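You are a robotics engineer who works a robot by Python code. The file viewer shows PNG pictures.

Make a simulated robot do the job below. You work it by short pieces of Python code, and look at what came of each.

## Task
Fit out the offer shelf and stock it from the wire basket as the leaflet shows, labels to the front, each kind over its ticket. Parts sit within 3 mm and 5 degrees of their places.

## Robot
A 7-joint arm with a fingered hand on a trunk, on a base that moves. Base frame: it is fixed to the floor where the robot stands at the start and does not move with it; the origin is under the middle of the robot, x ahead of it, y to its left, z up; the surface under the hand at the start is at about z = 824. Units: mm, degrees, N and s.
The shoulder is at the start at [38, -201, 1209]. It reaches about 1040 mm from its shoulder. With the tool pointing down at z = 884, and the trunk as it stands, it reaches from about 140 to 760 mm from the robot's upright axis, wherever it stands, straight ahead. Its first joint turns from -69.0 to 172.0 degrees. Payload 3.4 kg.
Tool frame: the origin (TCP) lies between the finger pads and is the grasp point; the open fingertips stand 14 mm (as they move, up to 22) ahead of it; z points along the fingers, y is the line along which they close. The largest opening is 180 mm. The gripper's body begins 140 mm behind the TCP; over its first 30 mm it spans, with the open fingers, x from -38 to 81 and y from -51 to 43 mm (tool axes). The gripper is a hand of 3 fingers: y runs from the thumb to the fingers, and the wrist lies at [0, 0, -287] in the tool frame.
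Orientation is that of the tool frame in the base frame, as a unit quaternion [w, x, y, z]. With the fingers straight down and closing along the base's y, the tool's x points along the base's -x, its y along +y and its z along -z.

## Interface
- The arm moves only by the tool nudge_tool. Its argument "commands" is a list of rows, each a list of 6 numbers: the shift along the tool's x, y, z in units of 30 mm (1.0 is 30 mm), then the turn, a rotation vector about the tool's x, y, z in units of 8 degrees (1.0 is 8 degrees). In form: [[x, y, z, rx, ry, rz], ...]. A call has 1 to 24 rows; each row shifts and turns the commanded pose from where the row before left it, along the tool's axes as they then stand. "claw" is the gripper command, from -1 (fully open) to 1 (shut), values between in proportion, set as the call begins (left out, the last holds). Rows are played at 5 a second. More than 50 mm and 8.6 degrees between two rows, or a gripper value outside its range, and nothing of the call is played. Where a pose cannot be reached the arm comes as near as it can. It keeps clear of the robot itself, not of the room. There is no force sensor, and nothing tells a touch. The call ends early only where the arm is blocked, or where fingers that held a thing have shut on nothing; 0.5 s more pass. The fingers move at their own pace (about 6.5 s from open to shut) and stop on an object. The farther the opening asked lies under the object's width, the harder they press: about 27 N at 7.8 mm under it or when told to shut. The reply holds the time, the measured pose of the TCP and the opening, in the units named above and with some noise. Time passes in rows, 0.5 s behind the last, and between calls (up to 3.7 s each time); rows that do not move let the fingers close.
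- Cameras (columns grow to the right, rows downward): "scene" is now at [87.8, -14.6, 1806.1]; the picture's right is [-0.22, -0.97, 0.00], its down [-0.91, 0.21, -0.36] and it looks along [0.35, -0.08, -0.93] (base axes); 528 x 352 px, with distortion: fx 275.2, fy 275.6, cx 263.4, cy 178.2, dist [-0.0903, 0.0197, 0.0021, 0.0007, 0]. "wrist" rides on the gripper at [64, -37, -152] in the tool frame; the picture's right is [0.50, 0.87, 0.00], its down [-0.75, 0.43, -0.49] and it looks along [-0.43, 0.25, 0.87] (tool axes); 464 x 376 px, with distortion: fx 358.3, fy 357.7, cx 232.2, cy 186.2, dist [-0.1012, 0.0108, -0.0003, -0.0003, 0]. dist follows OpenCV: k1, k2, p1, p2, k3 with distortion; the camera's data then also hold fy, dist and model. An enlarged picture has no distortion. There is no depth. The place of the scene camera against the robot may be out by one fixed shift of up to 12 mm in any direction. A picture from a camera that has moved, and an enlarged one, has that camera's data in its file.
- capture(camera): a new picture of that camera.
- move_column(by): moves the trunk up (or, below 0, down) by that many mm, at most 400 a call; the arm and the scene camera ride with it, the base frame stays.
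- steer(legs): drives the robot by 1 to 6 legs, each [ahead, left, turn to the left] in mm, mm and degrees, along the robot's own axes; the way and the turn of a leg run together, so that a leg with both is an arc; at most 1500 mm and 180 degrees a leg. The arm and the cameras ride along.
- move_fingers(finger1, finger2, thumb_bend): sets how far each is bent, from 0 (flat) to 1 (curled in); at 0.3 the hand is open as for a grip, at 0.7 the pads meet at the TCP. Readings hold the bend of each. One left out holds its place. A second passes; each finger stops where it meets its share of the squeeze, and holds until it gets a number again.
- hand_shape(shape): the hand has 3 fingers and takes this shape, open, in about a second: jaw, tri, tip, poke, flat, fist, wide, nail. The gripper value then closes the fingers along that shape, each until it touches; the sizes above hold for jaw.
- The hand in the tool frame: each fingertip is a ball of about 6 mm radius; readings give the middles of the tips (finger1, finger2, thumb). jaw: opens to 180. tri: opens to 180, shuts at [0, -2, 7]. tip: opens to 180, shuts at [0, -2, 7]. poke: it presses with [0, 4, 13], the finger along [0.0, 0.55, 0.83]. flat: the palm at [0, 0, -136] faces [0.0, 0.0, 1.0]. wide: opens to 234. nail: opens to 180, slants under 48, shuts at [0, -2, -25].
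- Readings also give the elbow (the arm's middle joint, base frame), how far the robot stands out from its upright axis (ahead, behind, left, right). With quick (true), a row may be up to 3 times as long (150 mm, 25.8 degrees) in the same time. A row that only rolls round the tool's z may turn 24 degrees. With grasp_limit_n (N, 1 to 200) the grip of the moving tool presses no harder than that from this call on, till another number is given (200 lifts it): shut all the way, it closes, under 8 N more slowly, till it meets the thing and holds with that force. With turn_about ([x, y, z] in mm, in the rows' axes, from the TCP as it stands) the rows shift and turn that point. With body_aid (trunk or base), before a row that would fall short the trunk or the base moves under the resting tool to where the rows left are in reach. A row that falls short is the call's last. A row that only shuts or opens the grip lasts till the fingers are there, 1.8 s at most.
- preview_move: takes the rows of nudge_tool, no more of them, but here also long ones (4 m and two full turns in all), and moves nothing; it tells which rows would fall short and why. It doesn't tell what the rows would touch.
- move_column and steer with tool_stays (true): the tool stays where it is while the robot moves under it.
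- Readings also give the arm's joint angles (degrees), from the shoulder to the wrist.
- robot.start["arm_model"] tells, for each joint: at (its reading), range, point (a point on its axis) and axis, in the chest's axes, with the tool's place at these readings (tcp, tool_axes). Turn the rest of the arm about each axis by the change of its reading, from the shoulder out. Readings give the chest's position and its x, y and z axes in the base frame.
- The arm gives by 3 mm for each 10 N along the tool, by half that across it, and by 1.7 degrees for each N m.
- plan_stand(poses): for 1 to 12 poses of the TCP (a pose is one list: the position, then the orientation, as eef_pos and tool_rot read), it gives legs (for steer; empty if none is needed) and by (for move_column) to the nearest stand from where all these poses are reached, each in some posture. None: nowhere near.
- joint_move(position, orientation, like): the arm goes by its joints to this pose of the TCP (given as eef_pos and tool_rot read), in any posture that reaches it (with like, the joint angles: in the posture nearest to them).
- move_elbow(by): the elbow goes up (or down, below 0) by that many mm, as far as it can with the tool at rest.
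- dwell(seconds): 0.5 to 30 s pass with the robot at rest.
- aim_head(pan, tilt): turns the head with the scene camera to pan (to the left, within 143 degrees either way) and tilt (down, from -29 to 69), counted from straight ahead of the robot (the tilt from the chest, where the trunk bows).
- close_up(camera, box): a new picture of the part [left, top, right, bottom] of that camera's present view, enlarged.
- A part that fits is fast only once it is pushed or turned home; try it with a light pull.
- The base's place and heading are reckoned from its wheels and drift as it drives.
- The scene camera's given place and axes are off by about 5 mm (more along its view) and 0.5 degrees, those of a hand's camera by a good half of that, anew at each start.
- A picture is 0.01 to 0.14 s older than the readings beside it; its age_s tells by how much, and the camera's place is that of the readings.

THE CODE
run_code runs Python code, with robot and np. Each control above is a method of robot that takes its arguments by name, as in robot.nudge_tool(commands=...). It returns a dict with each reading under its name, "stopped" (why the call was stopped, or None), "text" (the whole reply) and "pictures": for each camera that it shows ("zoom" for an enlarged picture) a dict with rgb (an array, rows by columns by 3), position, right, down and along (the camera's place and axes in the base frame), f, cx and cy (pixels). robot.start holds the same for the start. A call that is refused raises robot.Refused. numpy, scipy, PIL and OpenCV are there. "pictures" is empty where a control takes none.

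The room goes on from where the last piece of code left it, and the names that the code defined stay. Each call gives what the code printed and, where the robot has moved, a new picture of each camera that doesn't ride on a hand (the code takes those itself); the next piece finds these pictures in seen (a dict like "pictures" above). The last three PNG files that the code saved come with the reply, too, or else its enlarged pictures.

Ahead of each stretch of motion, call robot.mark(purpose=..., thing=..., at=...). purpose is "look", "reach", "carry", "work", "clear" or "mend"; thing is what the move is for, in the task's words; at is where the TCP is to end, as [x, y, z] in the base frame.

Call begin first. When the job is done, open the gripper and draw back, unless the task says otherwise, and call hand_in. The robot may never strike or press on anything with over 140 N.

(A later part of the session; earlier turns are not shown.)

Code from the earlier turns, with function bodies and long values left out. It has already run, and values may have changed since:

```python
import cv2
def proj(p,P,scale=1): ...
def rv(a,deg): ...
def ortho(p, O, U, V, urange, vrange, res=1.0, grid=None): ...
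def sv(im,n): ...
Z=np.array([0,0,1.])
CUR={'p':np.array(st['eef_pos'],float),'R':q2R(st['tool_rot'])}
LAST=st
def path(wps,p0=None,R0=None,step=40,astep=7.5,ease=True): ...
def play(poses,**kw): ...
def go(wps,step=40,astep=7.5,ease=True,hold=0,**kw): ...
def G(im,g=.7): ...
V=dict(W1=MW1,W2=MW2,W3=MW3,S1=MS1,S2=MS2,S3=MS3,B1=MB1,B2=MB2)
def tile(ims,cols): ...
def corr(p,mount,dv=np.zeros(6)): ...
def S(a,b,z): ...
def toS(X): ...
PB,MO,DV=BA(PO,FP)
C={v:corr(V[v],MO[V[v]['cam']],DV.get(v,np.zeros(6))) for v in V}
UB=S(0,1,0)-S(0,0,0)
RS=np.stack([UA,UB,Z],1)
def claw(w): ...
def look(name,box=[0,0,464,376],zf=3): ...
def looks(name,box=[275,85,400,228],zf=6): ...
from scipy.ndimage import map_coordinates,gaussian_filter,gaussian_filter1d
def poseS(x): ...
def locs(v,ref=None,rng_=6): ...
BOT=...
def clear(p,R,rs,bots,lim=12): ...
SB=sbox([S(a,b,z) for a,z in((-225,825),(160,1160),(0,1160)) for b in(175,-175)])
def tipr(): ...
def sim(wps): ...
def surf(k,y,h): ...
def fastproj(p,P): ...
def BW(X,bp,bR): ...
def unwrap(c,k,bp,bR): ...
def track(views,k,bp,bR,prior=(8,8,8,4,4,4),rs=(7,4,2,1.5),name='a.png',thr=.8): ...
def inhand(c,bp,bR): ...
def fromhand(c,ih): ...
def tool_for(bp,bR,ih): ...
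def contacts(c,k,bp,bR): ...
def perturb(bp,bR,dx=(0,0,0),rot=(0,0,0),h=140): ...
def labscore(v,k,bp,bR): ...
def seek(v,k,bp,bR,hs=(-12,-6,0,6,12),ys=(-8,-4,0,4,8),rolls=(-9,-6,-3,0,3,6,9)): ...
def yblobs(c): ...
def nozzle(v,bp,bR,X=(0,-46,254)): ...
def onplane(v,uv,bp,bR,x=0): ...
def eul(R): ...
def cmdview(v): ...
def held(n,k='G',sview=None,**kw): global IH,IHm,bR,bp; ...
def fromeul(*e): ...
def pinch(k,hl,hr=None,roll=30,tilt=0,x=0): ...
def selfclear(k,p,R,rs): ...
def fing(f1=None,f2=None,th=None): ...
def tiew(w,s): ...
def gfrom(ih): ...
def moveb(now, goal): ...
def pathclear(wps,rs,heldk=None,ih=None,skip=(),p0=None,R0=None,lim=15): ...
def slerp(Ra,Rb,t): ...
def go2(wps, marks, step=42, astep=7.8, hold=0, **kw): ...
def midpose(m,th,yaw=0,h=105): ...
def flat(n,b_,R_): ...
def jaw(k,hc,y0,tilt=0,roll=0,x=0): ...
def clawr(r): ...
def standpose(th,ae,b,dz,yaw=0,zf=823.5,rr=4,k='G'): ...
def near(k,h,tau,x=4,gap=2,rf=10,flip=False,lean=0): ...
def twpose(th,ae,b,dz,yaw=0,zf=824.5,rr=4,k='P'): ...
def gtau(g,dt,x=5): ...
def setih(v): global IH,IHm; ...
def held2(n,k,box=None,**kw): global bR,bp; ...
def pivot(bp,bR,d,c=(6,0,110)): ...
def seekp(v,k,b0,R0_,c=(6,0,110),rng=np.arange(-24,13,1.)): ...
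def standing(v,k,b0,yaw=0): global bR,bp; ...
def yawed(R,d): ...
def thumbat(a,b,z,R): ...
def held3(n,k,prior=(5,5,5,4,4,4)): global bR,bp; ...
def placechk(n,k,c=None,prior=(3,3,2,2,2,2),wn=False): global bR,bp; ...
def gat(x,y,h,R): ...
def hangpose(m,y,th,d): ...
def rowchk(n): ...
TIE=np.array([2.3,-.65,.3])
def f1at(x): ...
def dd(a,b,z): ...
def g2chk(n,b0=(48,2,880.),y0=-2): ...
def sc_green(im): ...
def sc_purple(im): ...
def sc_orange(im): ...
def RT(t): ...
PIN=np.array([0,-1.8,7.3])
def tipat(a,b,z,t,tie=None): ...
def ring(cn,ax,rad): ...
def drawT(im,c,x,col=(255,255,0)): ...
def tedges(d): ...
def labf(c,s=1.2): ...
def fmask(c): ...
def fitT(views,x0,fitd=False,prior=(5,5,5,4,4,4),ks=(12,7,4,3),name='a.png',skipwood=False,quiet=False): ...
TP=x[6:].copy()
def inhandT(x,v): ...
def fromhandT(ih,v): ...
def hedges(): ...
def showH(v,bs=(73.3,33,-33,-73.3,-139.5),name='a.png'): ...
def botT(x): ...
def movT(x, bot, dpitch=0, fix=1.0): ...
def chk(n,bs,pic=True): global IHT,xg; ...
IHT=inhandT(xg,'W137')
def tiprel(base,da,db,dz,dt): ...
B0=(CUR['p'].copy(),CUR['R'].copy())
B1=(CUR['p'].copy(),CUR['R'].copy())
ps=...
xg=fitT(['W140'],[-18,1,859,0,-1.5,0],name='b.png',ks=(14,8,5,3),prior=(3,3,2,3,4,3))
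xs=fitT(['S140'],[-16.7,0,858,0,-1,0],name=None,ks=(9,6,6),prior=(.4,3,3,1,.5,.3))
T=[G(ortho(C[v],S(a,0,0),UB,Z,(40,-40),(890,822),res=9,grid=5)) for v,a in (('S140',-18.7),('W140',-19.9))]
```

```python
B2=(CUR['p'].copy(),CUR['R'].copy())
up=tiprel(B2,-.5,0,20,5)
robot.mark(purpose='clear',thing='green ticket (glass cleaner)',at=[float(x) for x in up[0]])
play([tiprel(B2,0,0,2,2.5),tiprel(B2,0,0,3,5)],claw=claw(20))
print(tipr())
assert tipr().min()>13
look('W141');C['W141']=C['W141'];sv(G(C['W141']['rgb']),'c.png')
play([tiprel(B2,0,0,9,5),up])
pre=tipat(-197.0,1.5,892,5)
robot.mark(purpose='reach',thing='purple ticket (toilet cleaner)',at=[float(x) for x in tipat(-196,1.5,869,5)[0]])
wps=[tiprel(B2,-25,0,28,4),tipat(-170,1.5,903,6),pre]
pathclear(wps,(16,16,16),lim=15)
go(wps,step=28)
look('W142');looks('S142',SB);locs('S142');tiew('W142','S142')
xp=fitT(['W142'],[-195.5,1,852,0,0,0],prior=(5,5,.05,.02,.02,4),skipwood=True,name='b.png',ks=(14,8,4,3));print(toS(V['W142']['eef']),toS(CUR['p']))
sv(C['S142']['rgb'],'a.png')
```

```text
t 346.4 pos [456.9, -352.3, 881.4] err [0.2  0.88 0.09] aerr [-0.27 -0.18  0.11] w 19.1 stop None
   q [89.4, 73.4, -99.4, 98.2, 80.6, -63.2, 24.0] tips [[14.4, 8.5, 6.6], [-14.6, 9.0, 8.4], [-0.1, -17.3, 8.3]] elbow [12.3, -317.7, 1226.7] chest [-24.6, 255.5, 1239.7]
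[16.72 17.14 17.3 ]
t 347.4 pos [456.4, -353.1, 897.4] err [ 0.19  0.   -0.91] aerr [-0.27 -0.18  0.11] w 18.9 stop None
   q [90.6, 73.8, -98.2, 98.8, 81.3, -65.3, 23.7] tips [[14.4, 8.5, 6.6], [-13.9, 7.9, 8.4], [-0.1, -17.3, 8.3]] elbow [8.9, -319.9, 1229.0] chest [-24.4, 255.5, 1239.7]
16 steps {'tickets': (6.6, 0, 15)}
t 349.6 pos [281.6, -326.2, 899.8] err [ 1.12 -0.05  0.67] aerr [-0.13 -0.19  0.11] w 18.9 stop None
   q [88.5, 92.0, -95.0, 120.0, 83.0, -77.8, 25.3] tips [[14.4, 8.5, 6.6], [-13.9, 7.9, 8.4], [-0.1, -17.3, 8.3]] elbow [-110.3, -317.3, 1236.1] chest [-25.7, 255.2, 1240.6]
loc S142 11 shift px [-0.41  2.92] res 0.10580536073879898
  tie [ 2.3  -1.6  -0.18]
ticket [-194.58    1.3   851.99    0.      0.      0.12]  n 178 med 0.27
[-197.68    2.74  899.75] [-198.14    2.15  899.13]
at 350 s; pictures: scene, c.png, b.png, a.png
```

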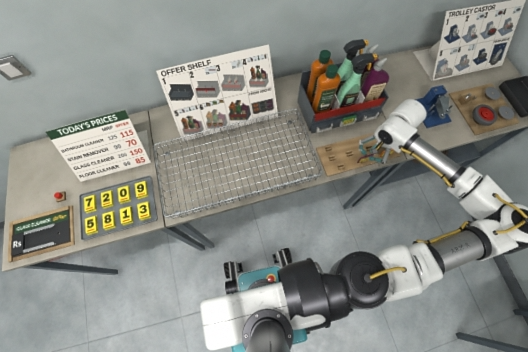

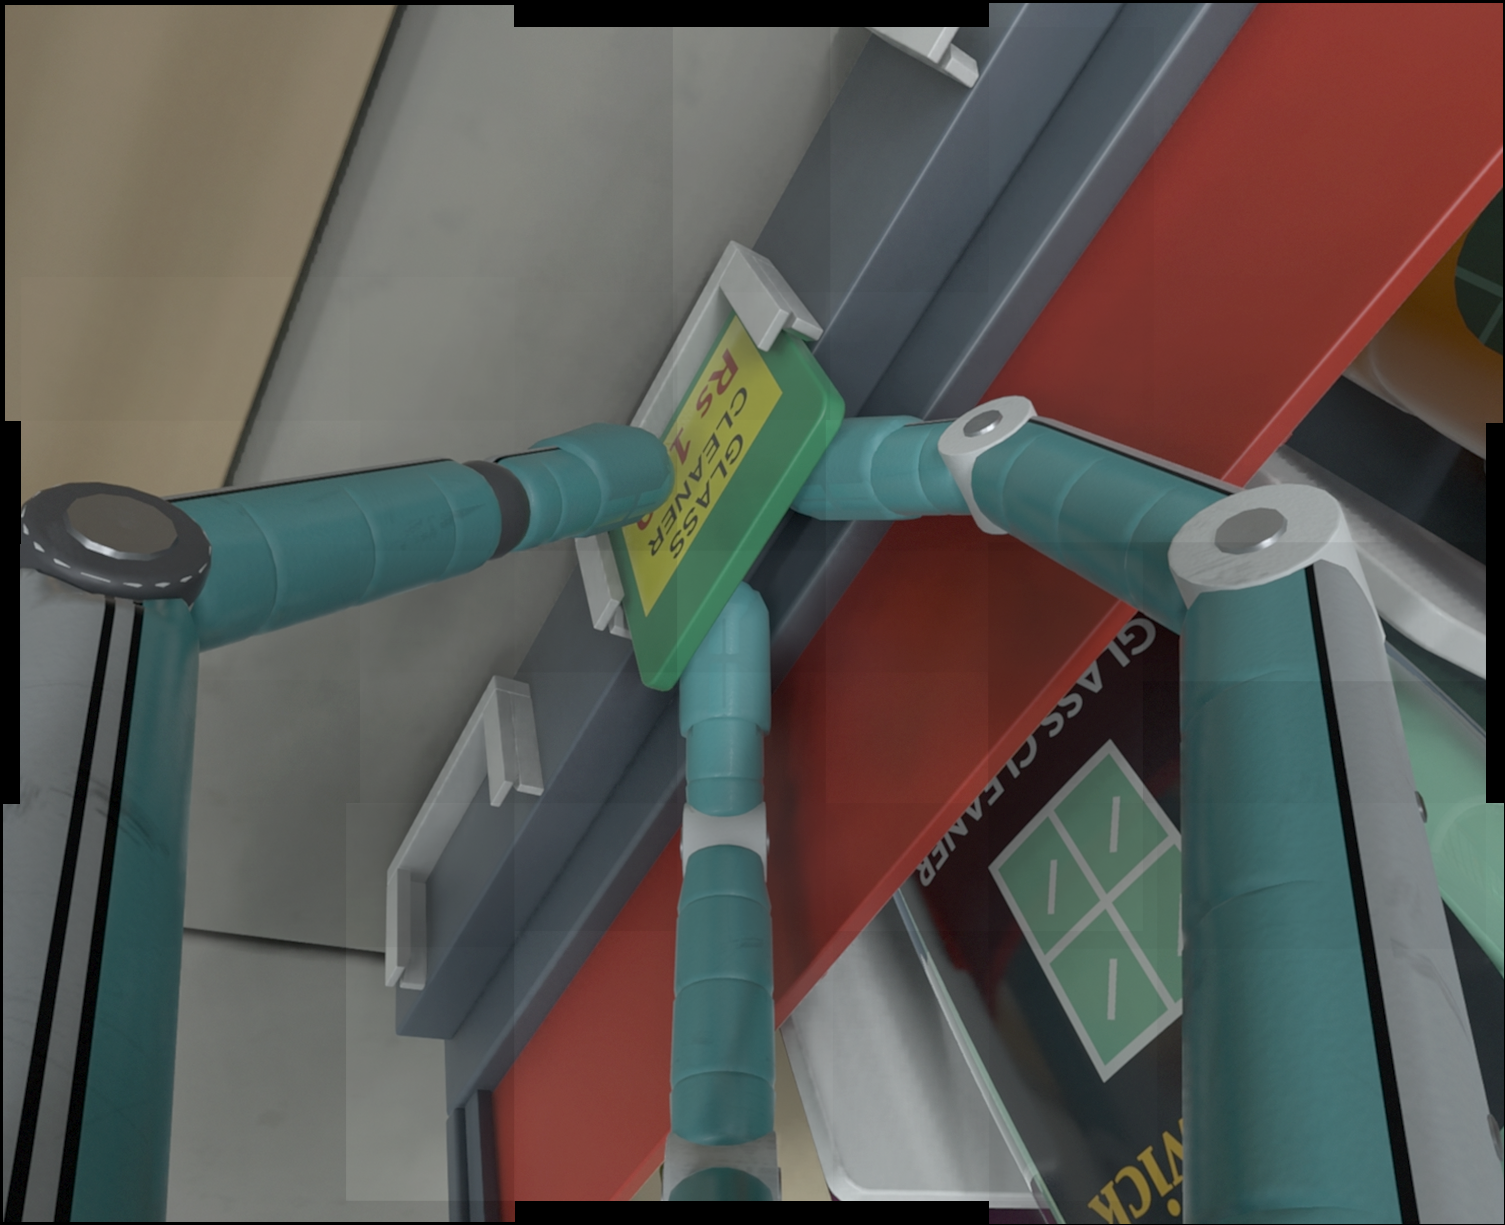

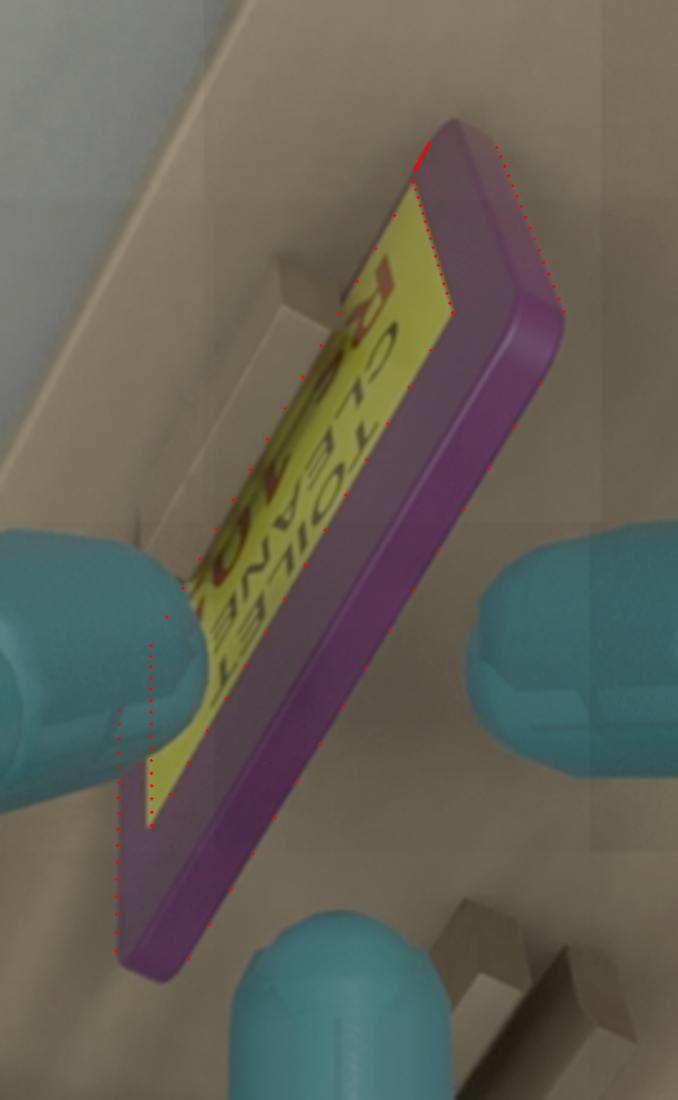

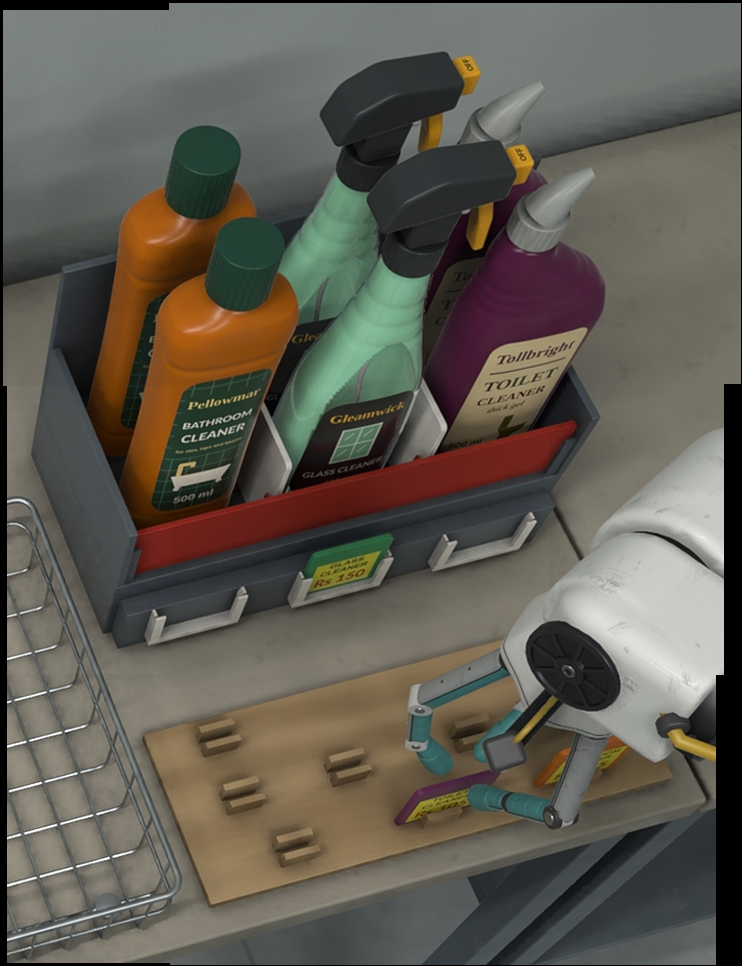

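```python
def tieH(v,posts,quiet=False):
    # refine a wrist view's translation on the white holder posts
    d0=DV[v].copy();d=d0.copy();L=gaussian_filter(cv2.cvtColor(C[v]['rgb'],cv2.COLOR_RGB2LAB)[...,0].astype('f4'),.8)
    ED=[e for e in hedges() if min(abs(e[2][1]-b) for b in posts)<6]
    # coarse search
    def samples(c):
        o=[]
        for A,B,I in ED:
            X=np.linspace(A,B,5);P=proj(c,X);t=P[-1]-P[0];t/=np.linalg.norm(t);N=np.array([t[1],-t[0]]);N*=np.sign((proj(c,np.array(I,float) if False else I)[0]-P[0])@N);o.append((P,N))
        return o
    ED=[(S(*A),S(*B),S(*I)) for A,B,I in ED]
    c=C[v];sm=samples(c);P=np.vstack([s[0] for s in sm]);N=np.vstack([np.tile(s[1],(5,1)) for s in sm]);X=np.vstack([np.linspace(A,B,5) for A,B,_ in ED])
    def score(t):
        Q=proj(c,X+RS@t);a=Q+N*1.2;b=Q-N*1.2
        g=map_coordinates(L,[a[:,1],a[:,0]],order=1)-map_coordinates(L,[b[:,1],b[:,0]],order=1);return -np.mean(np.sign(g)*np.sqrt(np.abs(g)))+.02*t[2]**2
    best=min(((score(np.array([a,b,z])),a,b,z) for a in np.arange(-2.4,2.5,.3) for b in np.arange(-3,3.1,.3) for z in (-1,0,1)))
    from scipy.optimize import minimize
    s=minimize(score,best[1:],method='Nelder-Mead',options=dict(initial_simplex=np.array(best[1:])+np.vstack([np.zeros(3),np.eye(3)*.3])))
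    d[:3]-=RS@s.x;DV[v]=d;C[v]=corr(V[v],MO['wrist'],d)
    if not quiet: print('  posts seen off by',s.x,'score %.2f'%-s.fun)
tiew('W141','S140');tieH('W141',(73,33,-73,-139))
x=fitT(['W141'],[-16.8,0,858,0,-1,0],name=None,ks=(14,8,5,3),prior=(3,3,3,3,4,3));print(botT(x))
x=fitT(['W141','S142'],x,name=None,ks=(5,3),prior=(3,3,3,3,4,3));print(botT(x))
tieH('W137',(73,33,-73,-139));tieH('W138',(33,-73,-139));tieH('W139',(33,-73,-139))
p=CUR['p']+RS@[1.2,-.3,-23]
go([(p,None)],step=9)
play([(p,CUR['R'])],claw=1,grasp_limit_n=15)
assert 1<LAST['width']<7
look('W143');tiew('W143','S142')
xg=fitT(['W143'],[-194.5,1,852,0,0,0],skipwood=True,name='c.png',ks=(16,9,5,3));IHT=inhandT(xg,'W143');print(toS(V['W143']['eef'])+RS.T@DV['W143'][:3])
```

```text
tie [ 2.06 -0.95  0.3 ]
  posts seen off by [0.23 0.86 1.04] score 5.88
ticket [-16.55   0.32 860.75  -0.81  -1.22  -0.27]  n 145 med 0.10
[-16.03  -0.03 836.34]
ticket [-16.43   0.26 860.56  -0.87  -1.12  -0.34]  n 358 med 0.41
[-15.96  -0.11 836.15]
  posts seen off by [-0.76  0.16  0.11] score 5.77
  posts seen off by [-0.38  1.05  0.83] score 5.96
  posts seen off by [0.12 1.5  0.17] score 5.77
t 350.7 pos [282.4, -326.2, 876.1] err [ 0.78  0.43 -0.03] aerr [-0.04 -0.12 -0.05] w 18.9 stop None
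   q [86.2, 91.1, -96.4, 119.0, 81.3, -74.6, 25.6] tips [[14.4, 8.5, 6.6], [-13.9, 7.9, 8.4], [-0.1, -17.3, 8.3]] elbow [-105.4, -319.1, 1233.0] chest [-25.7, 255.2, 1240.6]
t 352.1 pos [282.0, -326.1, 876.1] err [ 0.38  0.53 -0.03] aerr [-0.04 -0.12 -0.05] w 1.5 stop None
   q [86.2, 91.2, -96.4, 119.1, 81.3, -74.6, 25.6] tips [[4.3, 5.3, 6.1], [-4.2, 5.0, 7.3], [-0.3, -6.8, 6.7]] elbow [-105.4, -319.1, 1233.0] chest [-25.7, 255.2, 1240.6]
  tie [ 2.3  -1.62 -0.18]
ticket [-194.62    0.32  851.68    0.22   -0.57   -0.06]  n 140 med 0.24
[-195.01    0.38  875.81]
at 352 s; pictures: scene, c.png
```

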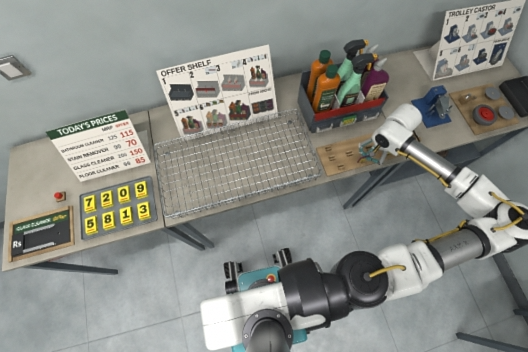

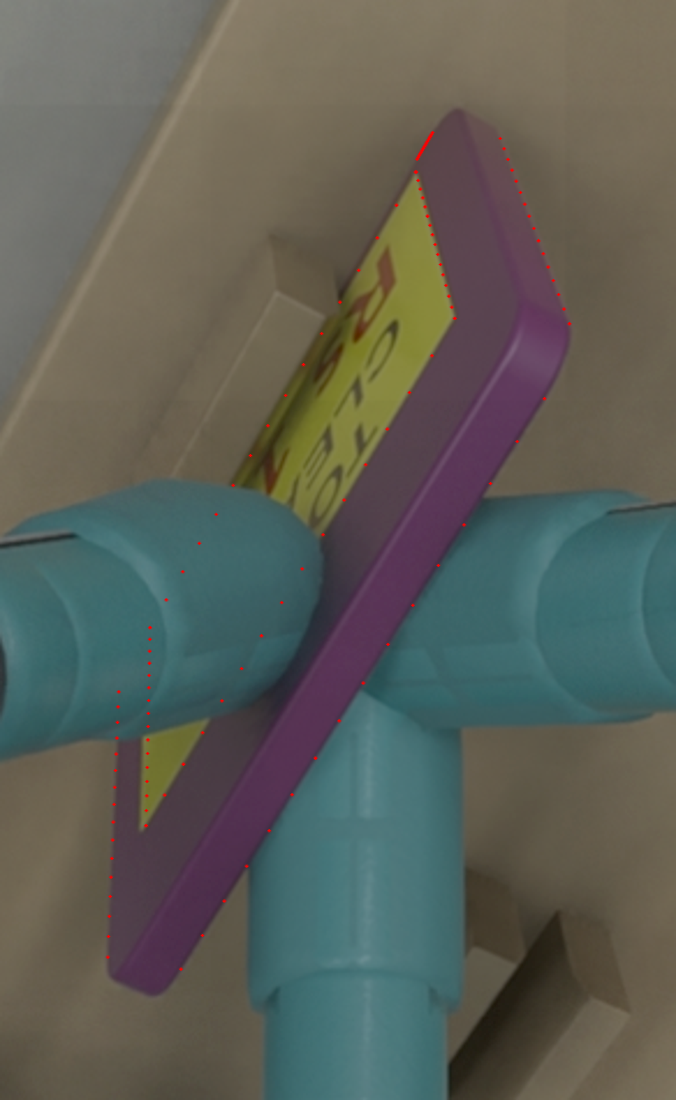

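```python
TPG=TP.copy()
x=fitT(['W142'],[-194.6,1.3,852,0,0,0],fitd=True,prior=(5,5,.05,.02,.02,4),skipwood=True,name=None,ks=(6,4,3));TP=x[6:].copy();TPP=TP.copy()
xg=fitT(['W143'],xg,skipwood=True,name=None,ks=(5,3));IHT=inhandT(xg,'W143')
T=[]
for v,b in (('W137',0),('W138',0),('W139',-106.4),('W141',-106.4),('S127',0),('S142',106.4)):
    im=G(ortho(C[v],S(-14.1,b,0),UB,Z,(30,-10),(866,822),res=12,grid=2)).copy();cv2.putText(im,v,(60,60),0,.7,(255,255,255),2);T.append(im)
sv(tile(T,3),'c.png')
goal=tipat(-23.3,-106.4,910,8)
robot.mark(purpose='carry',thing='purple ticket (toilet cleaner)',at=[float(x) for x in tipat(-17,-106.4,876,11)[0]])
p0=CUR['p'].copy()
wps=[(p0+RS@[30,-18,42],RT(6)),tipat(-50,-96,920,8),goal]
ps=[(p0+[0,0,4],CUR['R']),(p0+[0,0,14],CUR['R'])]+path(wps,p0+[0,0,14],CUR['R'],step=24)
play(ps)
def chk(n,posts,x0=None):
    global xg,IHT
    w='W%d'%n;s='S%d'%n
    look(w);looks(s,SB);locs(s);tiew(w,s);tieH(w,posts)
    xp=fromhandT(IHT,w);print('pred',xp)
    xg=fitT([w],xp if x0 is None else x0,name='b.png',ks=(16,9,5,3),prior=(3,3,2,3,4,3));IHT=inhandT(xg,w)
    print('bottom',botT(xg),'true-cmd',RS.T@(V[w]['eef']+DV[w][:3]-CUR['p']))
    showH(w,posts)
chk(144,(-33,-73.3,-139.5))
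```

```text
ticket [-194.65    1.47  852.     -0.      0.     -0.02] [ 28.73  24.75   2.    22.93  10.55 -22.33] n 177 med 0.05
ticket [-194.91    0.73  852.65    0.     -0.79   -0.1 ]  n 139 med 0.14
t 355.3 pos [435.5, -458.1, 918.1] err [-0.11  0.76  0.92] aerr [-0.32 -0.35  0.08] w 1.5 stop None
   q [92.6, 67.9, -96.0, 74.5, 90.6, -76.3, 3.1] tips [[4.0, 3.6, 7.5], [-4.4, 4.1, 6.6], [-0.3, -6.8, 6.7]] elbow [51.0, -309.9, 1239.6] chest [-23.4, 254.8, 1241.3]
loc S144 12 shift px [-0.31  2.99] res 0.07670011566204948
  tie [ 2.54 -0.85  0.39]
  posts seen off by [-0.71  1.2   0.91] score 3.84
pred [ -21.54 -107.37  895.26   -0.19   -4.02    0.05]
ticket [ -21.64 -107.04  896.22   -0.5    -6.22    0.22]  n 154 med 0.25
bottom [ -18.96 -107.25  871.61] true-cmd [ 1.89 -1.89  1.2 ]
at 355 s; pictures: scene, c.png, b.png, a.png
```

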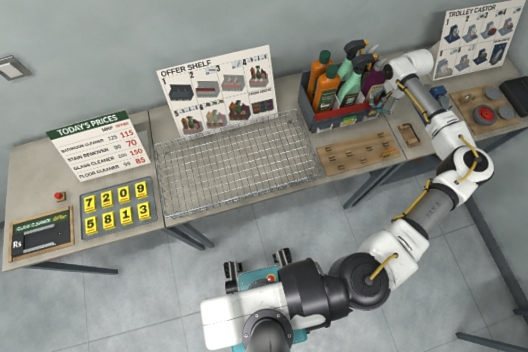

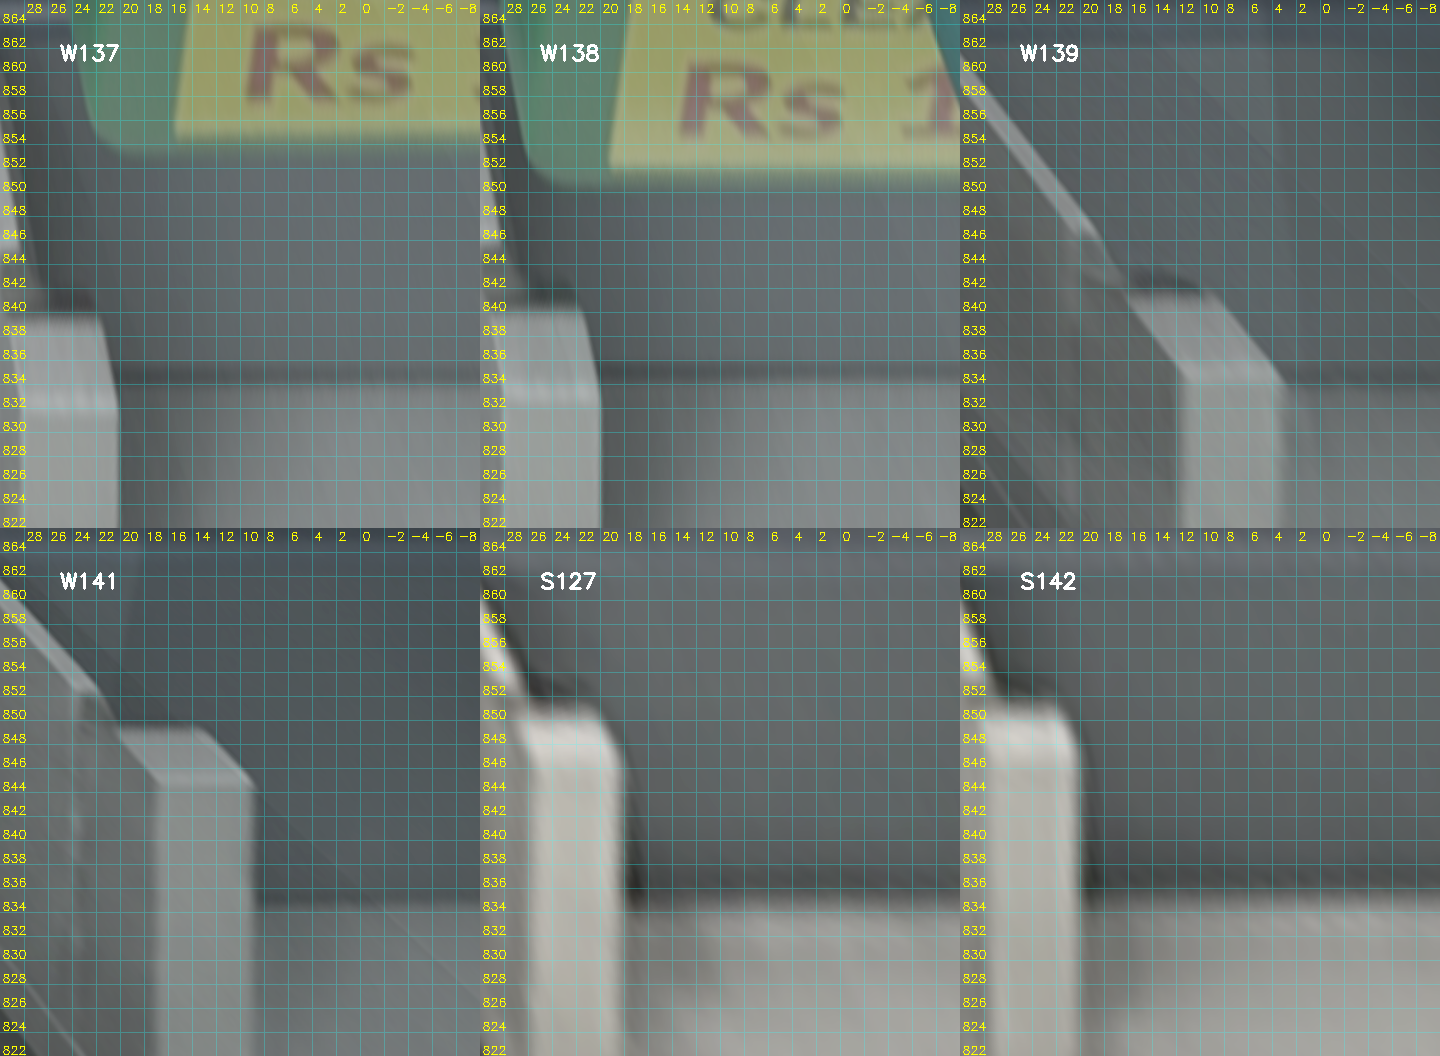

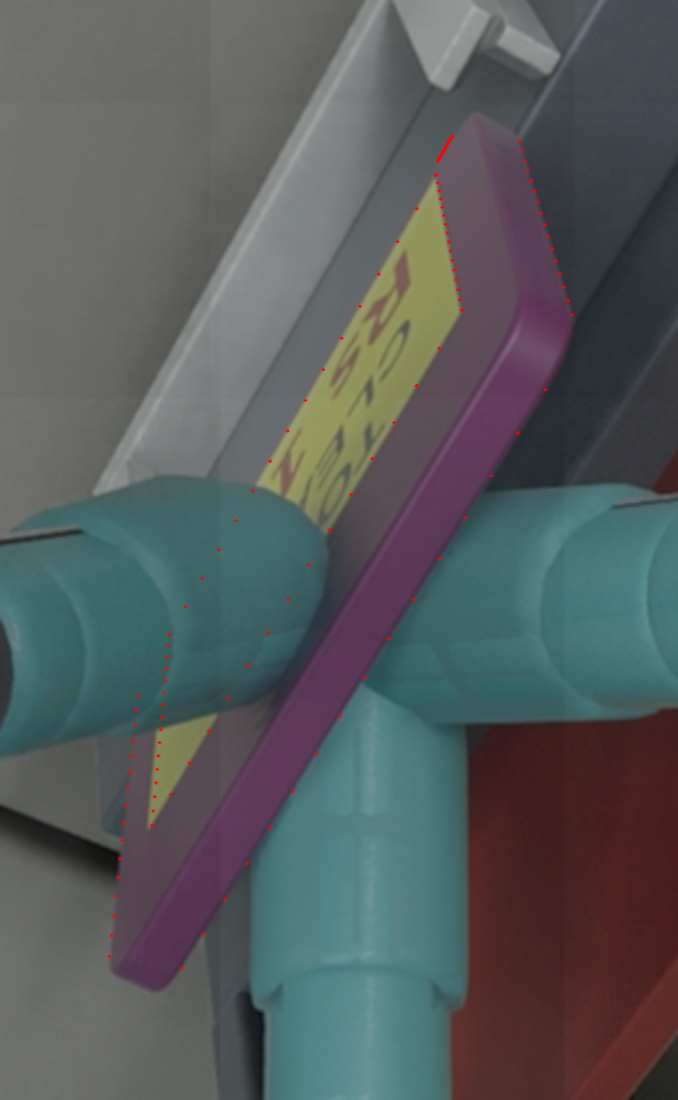

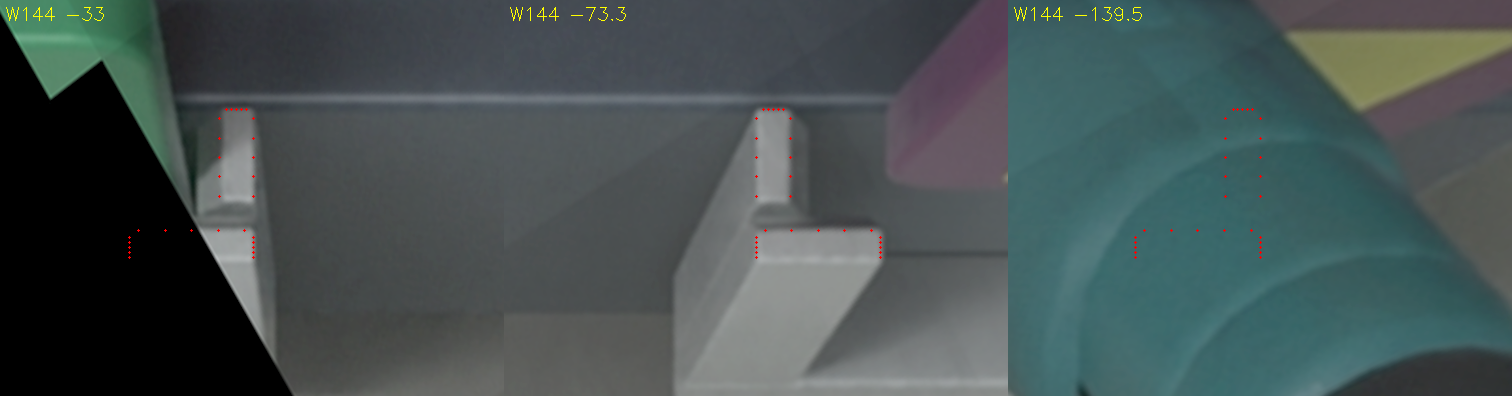

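```python
tg=movT(xg,(-17.5,-106.5,865),fix=.7)
go([tg],step=4,ease=False)
chk(145,(-33,-73.3,-139.5))
bt=botT(xg)
assert abs(bt[0]+17.4)<1.5 and abs(bt[1]+106.4)<1.5
da=-17.3-bt[0];db=-106.5-bt[1];h=bt[2]
B0=(CUR['p'].copy(),CUR['R'].copy())
play([tiprel(B0,da,db,863.5-h,0),tiprel(B0,da,db,860.5-h,0),tiprel(B0,da+.6,db,856.5-h,0),tiprel(B0,da+1.6,db,851.5-h,0)])
chk(146,(-33,-73.3,-139.5))
```

```text
t 356.3 pos [437.7, -458.4, 911.2] err [0.57 0.2  0.62] aerr [-0.19 -0.5   0.15] w 1.5 stop None
   q [91.7, 67.4, -95.8, 73.5, 91.0, -75.4, 2.5] tips [[4.0, 3.6, 7.5], [-4.4, 4.1, 6.6], [-0.3, -6.8, 6.7]] elbow [54.0, -308.9, 1236.3] chest [-23.6, 254.8, 1241.3]
loc S145 12 shift px [-0.3  3. ] res 0.0961997502844838
  tie [ 2.55 -0.89  0.31]
  posts seen off by [-0.28  1.29  0.01] score 3.77
pred [ -19.26 -106.66  889.22    0.02   -6.33    0.12]
ticket [ -19.52 -106.6   889.25    0.02   -6.52    0.24]  n 154 med 0.28
bottom [ -16.71 -106.58  864.65] true-cmd [ 2.76 -2.18  0.8 ]
t 357.6 pos [438.6, -457.5, 896.8] err [ 0.45  1.18 -0.63] aerr [-0.19 -0.5   0.15] w 1.6 stop None
   q [92.5, 67.1, -98.9, 73.0, 92.2, -73.3, 2.3] tips [[4.0, 3.6, 7.5], [-3.9, 3.7, 6.1], [-0.3, -6.8, 6.7]] elbow [54.9, -308.6, 1237.7] chest [-24.0, 255.0, 1240.6]
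loc S146 12 shift px [-0.4   2.77] res 0.09263322316439826
  tie [ 2.36 -0.87  0.4 ]
  posts seen off by [ 0.09  1.69 -0.14] score 4.27
pred [ -18.81 -106.63  875.57    0.04   -6.54    0.26]
ticket [ -19.12 -106.58  875.91    0.04   -6.75    0.07]  n 151 med 0.27
bottom [ -16.21 -106.56  851.32] true-cmd [ 2.45 -2.3   0.28]
at 358 s; pictures: scene, b.png, a.png
```

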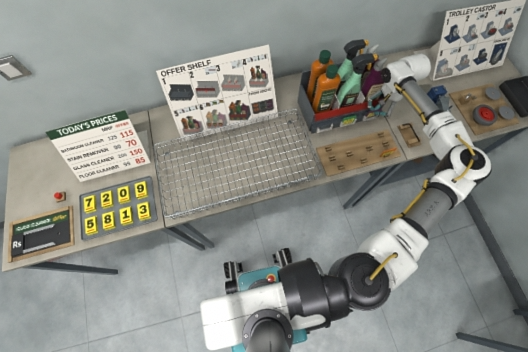

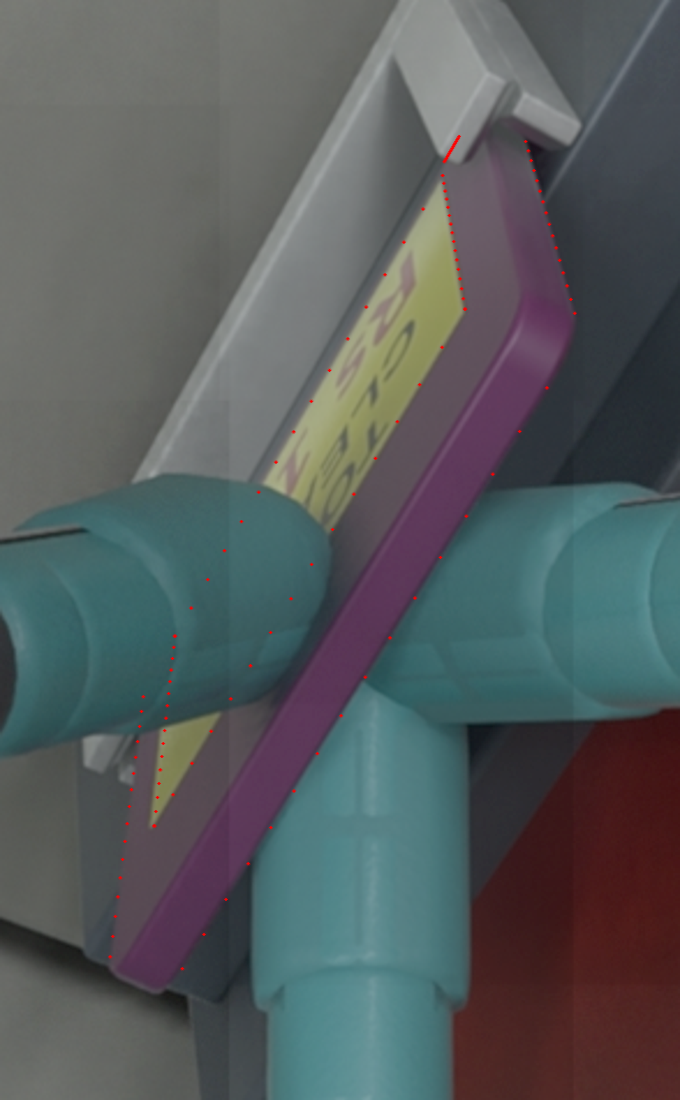

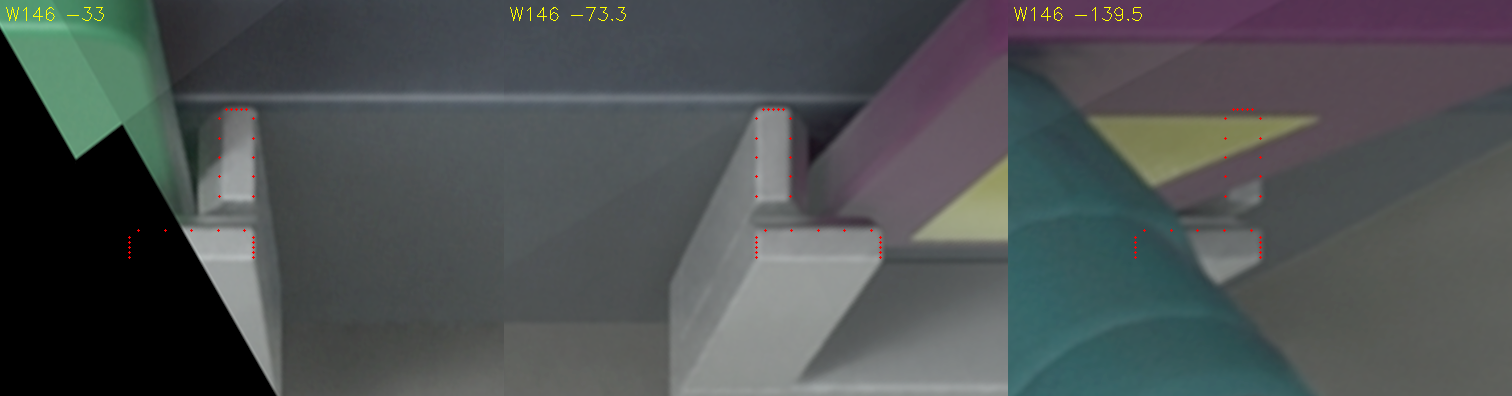

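```python
B1=(CUR['p'].copy(),CUR['R'].copy())
ps=[tiprel(B1,1.5,0,-4,.5),tiprel(B1,2.8,0,-9,1.5),tiprel(B1,3.5,0,-14,2.5),tiprel(B1,3.8,0,-17,3),tiprel(B1,3.8,0,-19,3)]
print(clear(toS(ps[-2][0])+[2.45,-2.3,.3],RS.T@ps[-2][1],(7,7,7),BOT,20))
pr=tiprel(ps[-1],0,0,3,5);print(clear(toS(pr[0])+[2.45,-2.3,.3],RS.T@pr[1],(17,17,17),BOT,20))
play(ps)
chk(147,(-33,-73.3,-139.5),[-17.3,-106.4,860,0,-2.5,0])
sv(C['S147']['rgb'],'c.png')
```

```text
[(1.6, 'rail', 5), (2.3, 'holders', 200), (2.3, 'wallR', 109), (3.3, 'deck', 1), (5.2, 'ledge', 100), (5.7, 'divR', 10), (18.8, 'P1', 105)]
[(-0.3, 'deck', 101), (1.2, 'rail', 5), (1.4, 'wallR', 108), (4.4, 'holders', 200), (8.0, 'ledge', 100), (11.7, 'divR', 10)]
t 358.9 pos [441.3, -457.7, 882.3] err [-0.22  1.49  3.84] aerr [-0.3  -0.27  0.35] w 2.3 stop None
   q [90.3, 68.3, -98.6, 74.9, 91.1, -68.5, 3.1] tips [[3.5, 4.5, 7.0], [-3.8, 4.5, 6.8], [-0.3, -6.8, 6.7]] elbow [46.8, -310.0, 1231.6] chest [-25.6, 256.6, 1240.3]
loc S147 11 shift px [-0.32  2.82] res 0.1259398124499569
  tie [ 2.31 -0.76  0.63]
  posts seen off by [-0.58  2.06  1.06] score 4.90
pred [ -14.5  -106.35  860.1    -0.11   -9.51    0.16]
ticket [ -16.26 -106.47  860.9    -0.47   -0.31   -0.15]  n 131 med 0.24
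bottom [ -16.12 -106.67  836.15] true-cmd [ 2.62 -2.02  3.38]
at 359 s; pictures: scene, b.png, a.png, c.png
```

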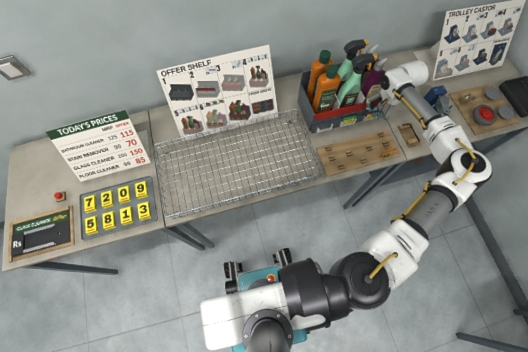

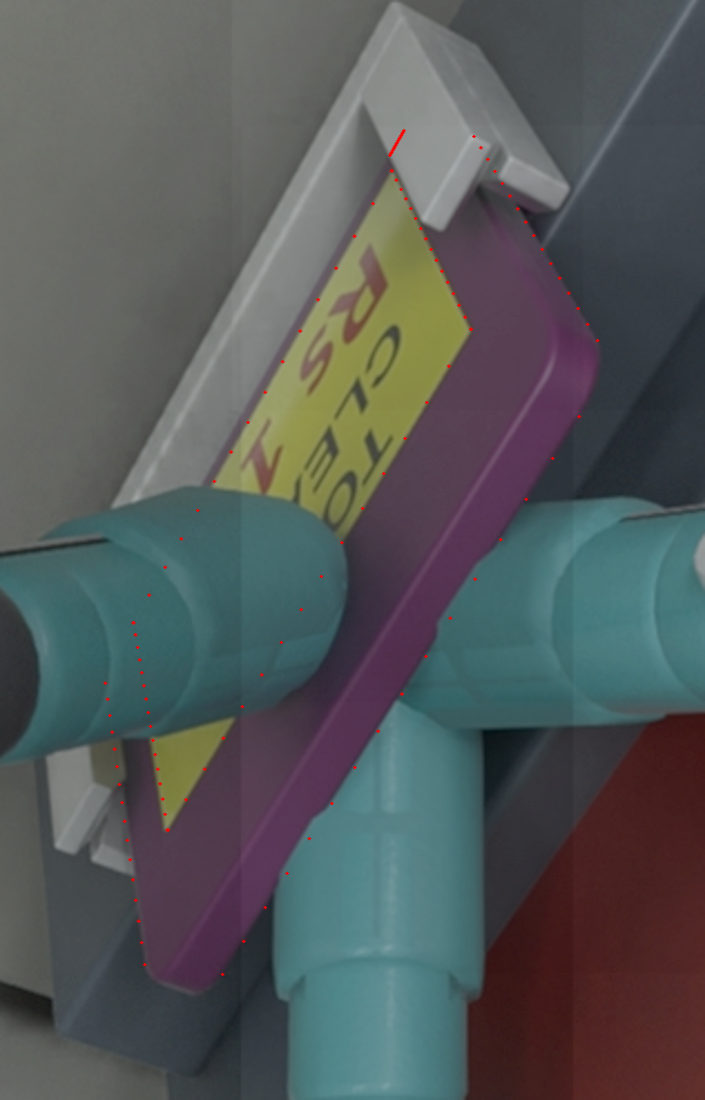

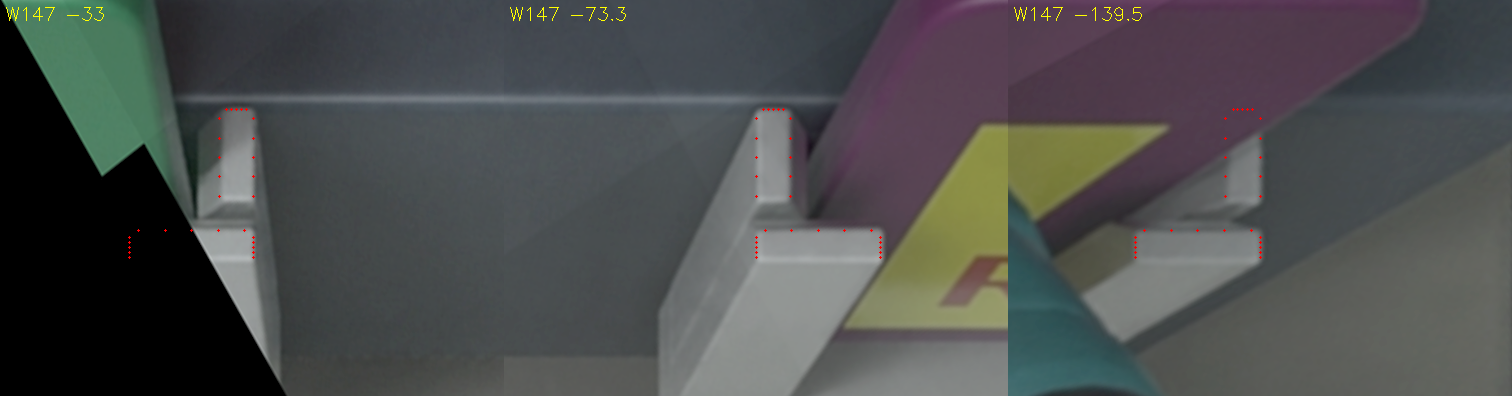

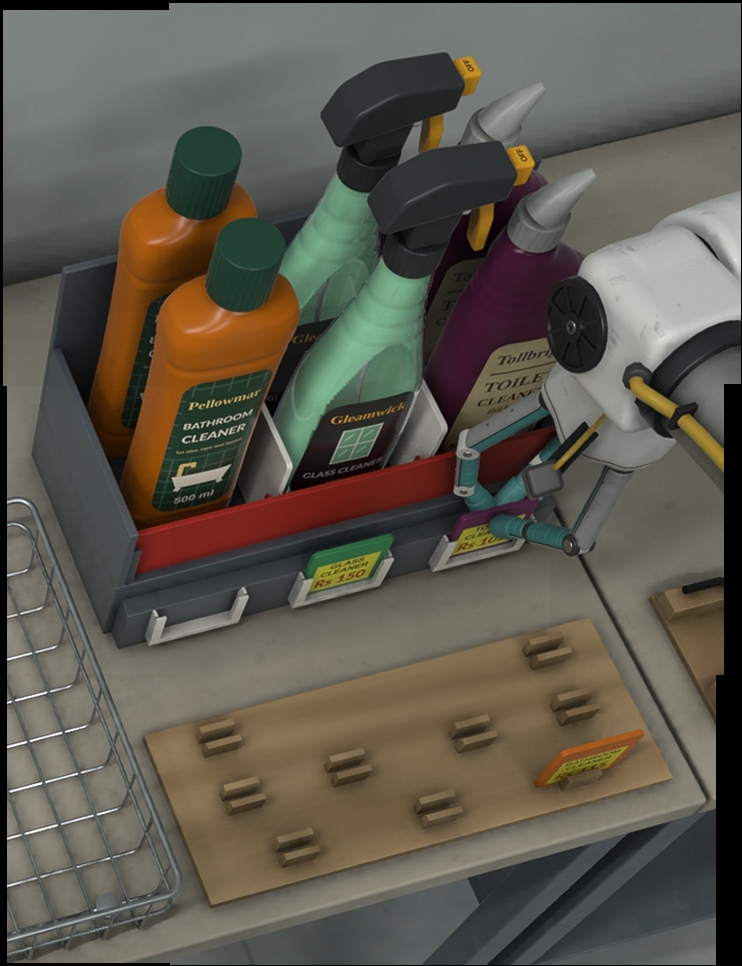

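```python
def prof(v,a,b0,b1,z0=870,z1=822):
    im=ortho(C[v],S(a,0,0),UB,Z,(b0,b1),(z0,z1),res=10).astype('f4').mean(1);return z0-np.arange(len(im))/10,im
T=[]
for v,b in (('W147',-106.4),('W141',0),('S147',0)):
    for a in (-22.7,-18.1):
        im=G(ortho(C[v],S(a,b,0),UB,Z,(36,-4),(868,824),res=12,grid=2)).copy();cv2.putText(im,v+' %g'%a,(160,60),0,.7,(255,255,255),2);T.append(im)
sv(tile([T[0],T[2],T[4],T[1],T[3],T[5]],3),'a.png')
for v in ('W147','W141'): print(toS(C[v]['position']))
```

```text
[ -79.66  -41.48 1024.55]
[ -93.82   66.04 1017.57]
at 359 s; pictures: a.png
```

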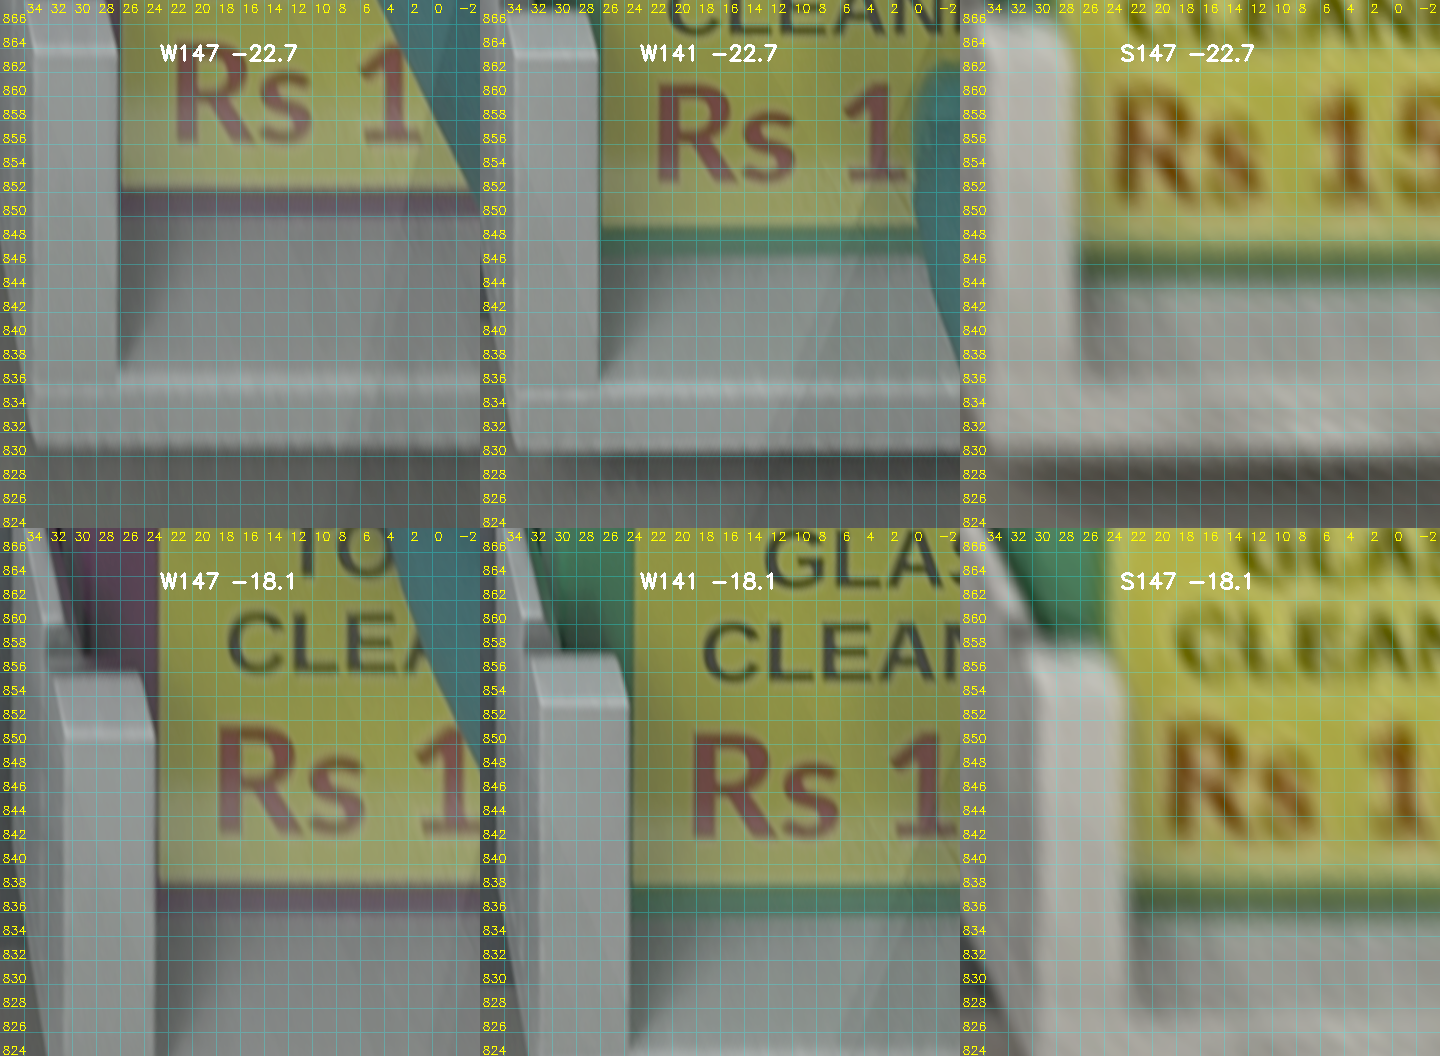

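```python
B2=(CUR['p'].copy(),CUR['R'].copy())
up=tiprel(B2,-1,0,20,5)
robot.mark(purpose='clear',thing='purple ticket (toilet cleaner)',at=[float(x) for x in up[0]])
play([tiprel(B2,-.4,0,2,2.5),tiprel(B2,-.7,0,3,5)],claw=claw(20))
print(tipr())
assert tipr().min()>12
play([tiprel(B2,-.7,0,9,5),up])
pre=tipat(-196.5,-98.7,892,5)
robot.mark(purpose='reach',thing='orange ticket (bathroom cleaner)',at=[float(x) for x in tipat(-196,-98.7,869,5)[0]])
wps=[tiprel(B2,-25,0,28,4),tipat(-170,-99,903,6),pre]
go(wps,step=28)
look('W148');looks('S148',SB);locs('S148');tiew('W148','S148')
xo=fitT(['W148'],[-195,-99,852,0,0,0],prior=(5,5,.05,.02,.02,4),skipwood=True,name=None,ks=(14,8,4,3))
x=fitT(['W148'],xo,fitd=True,prior=(5,5,.05,.02,.02,4),skipwood=True,name='b.png',ks=(4,3))
print('pinch',toS(V['W148']['eef']+DV['W148'][:3]+CUR['R']@[0,-1.1,7.3]))
sv(C['S148']['rgb'],'a.png')
```

```text
t 360.0 pos [439.2, -459.1, 882.1] err [-0.98 -0.12  0.64] aerr [-0.24 -0.18  0.2 ] w 21.1 stop None
   q [89.2, 72.7, -98.0, 80.8, 89.2, -62.8, 5.1] tips [[15.0, 8.0, 7.0], [-15.5, 6.8, 6.8], [-0.3, -15.8, 7.5]] elbow [15.5, -315.2, 1226.0] chest [-24.6, 256.3, 1240.7]
[16.99 16.82 15.8 ]
t 361.0 pos [439.3, -457.3, 898.2] err [-0.58  1.64 -0.26] aerr [-0.24 -0.18  0.2 ] w 20.5 stop None
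   q [90.4, 73.2, -97.0, 81.5, 89.1, -65.0, 5.2] tips [[14.1, 9.1, 7.2], [-14.9, 8.7, 6.8], [-0.3, -15.8, 7.5]] elbow [13.2, -316.2, 1230.5] chest [-24.4, 256.1, 1240.7]
t 363.1 pos [267.8, -424.5, 898.9] err [ 1.88  0.79 -0.23] aerr [-0.29 -0.18  0.02] w 20.0 stop None
   q [88.5, 92.0, -94.1, 104.7, 86.6, -77.4, 9.5] tips [[14.1, 9.1, 7.2], [-13.4, 8.2, 6.4], [-0.3, -15.8, 7.5]] elbow [-111.4, -320.2, 1236.5] chest [-25.2, 255.6, 1239.6]
loc S148 12 shift px [-0.16  3.  ] res 0.08786515034211106
  tie [ 2.51 -1.38  0.15]
ticket [-195.8   -98.17  852.     -0.     -0.      0.03]  n 156 med 0.25
ticket [-195.69  -98.36  852.      0.     -0.      0.15] [ 28.93  24.28   2.    22.94  10.23 -22.28] n 154 med 0.09
pinch [-194.37  -98.58  892.13]
at 363 s; pictures: scene, b.png, a.png
```

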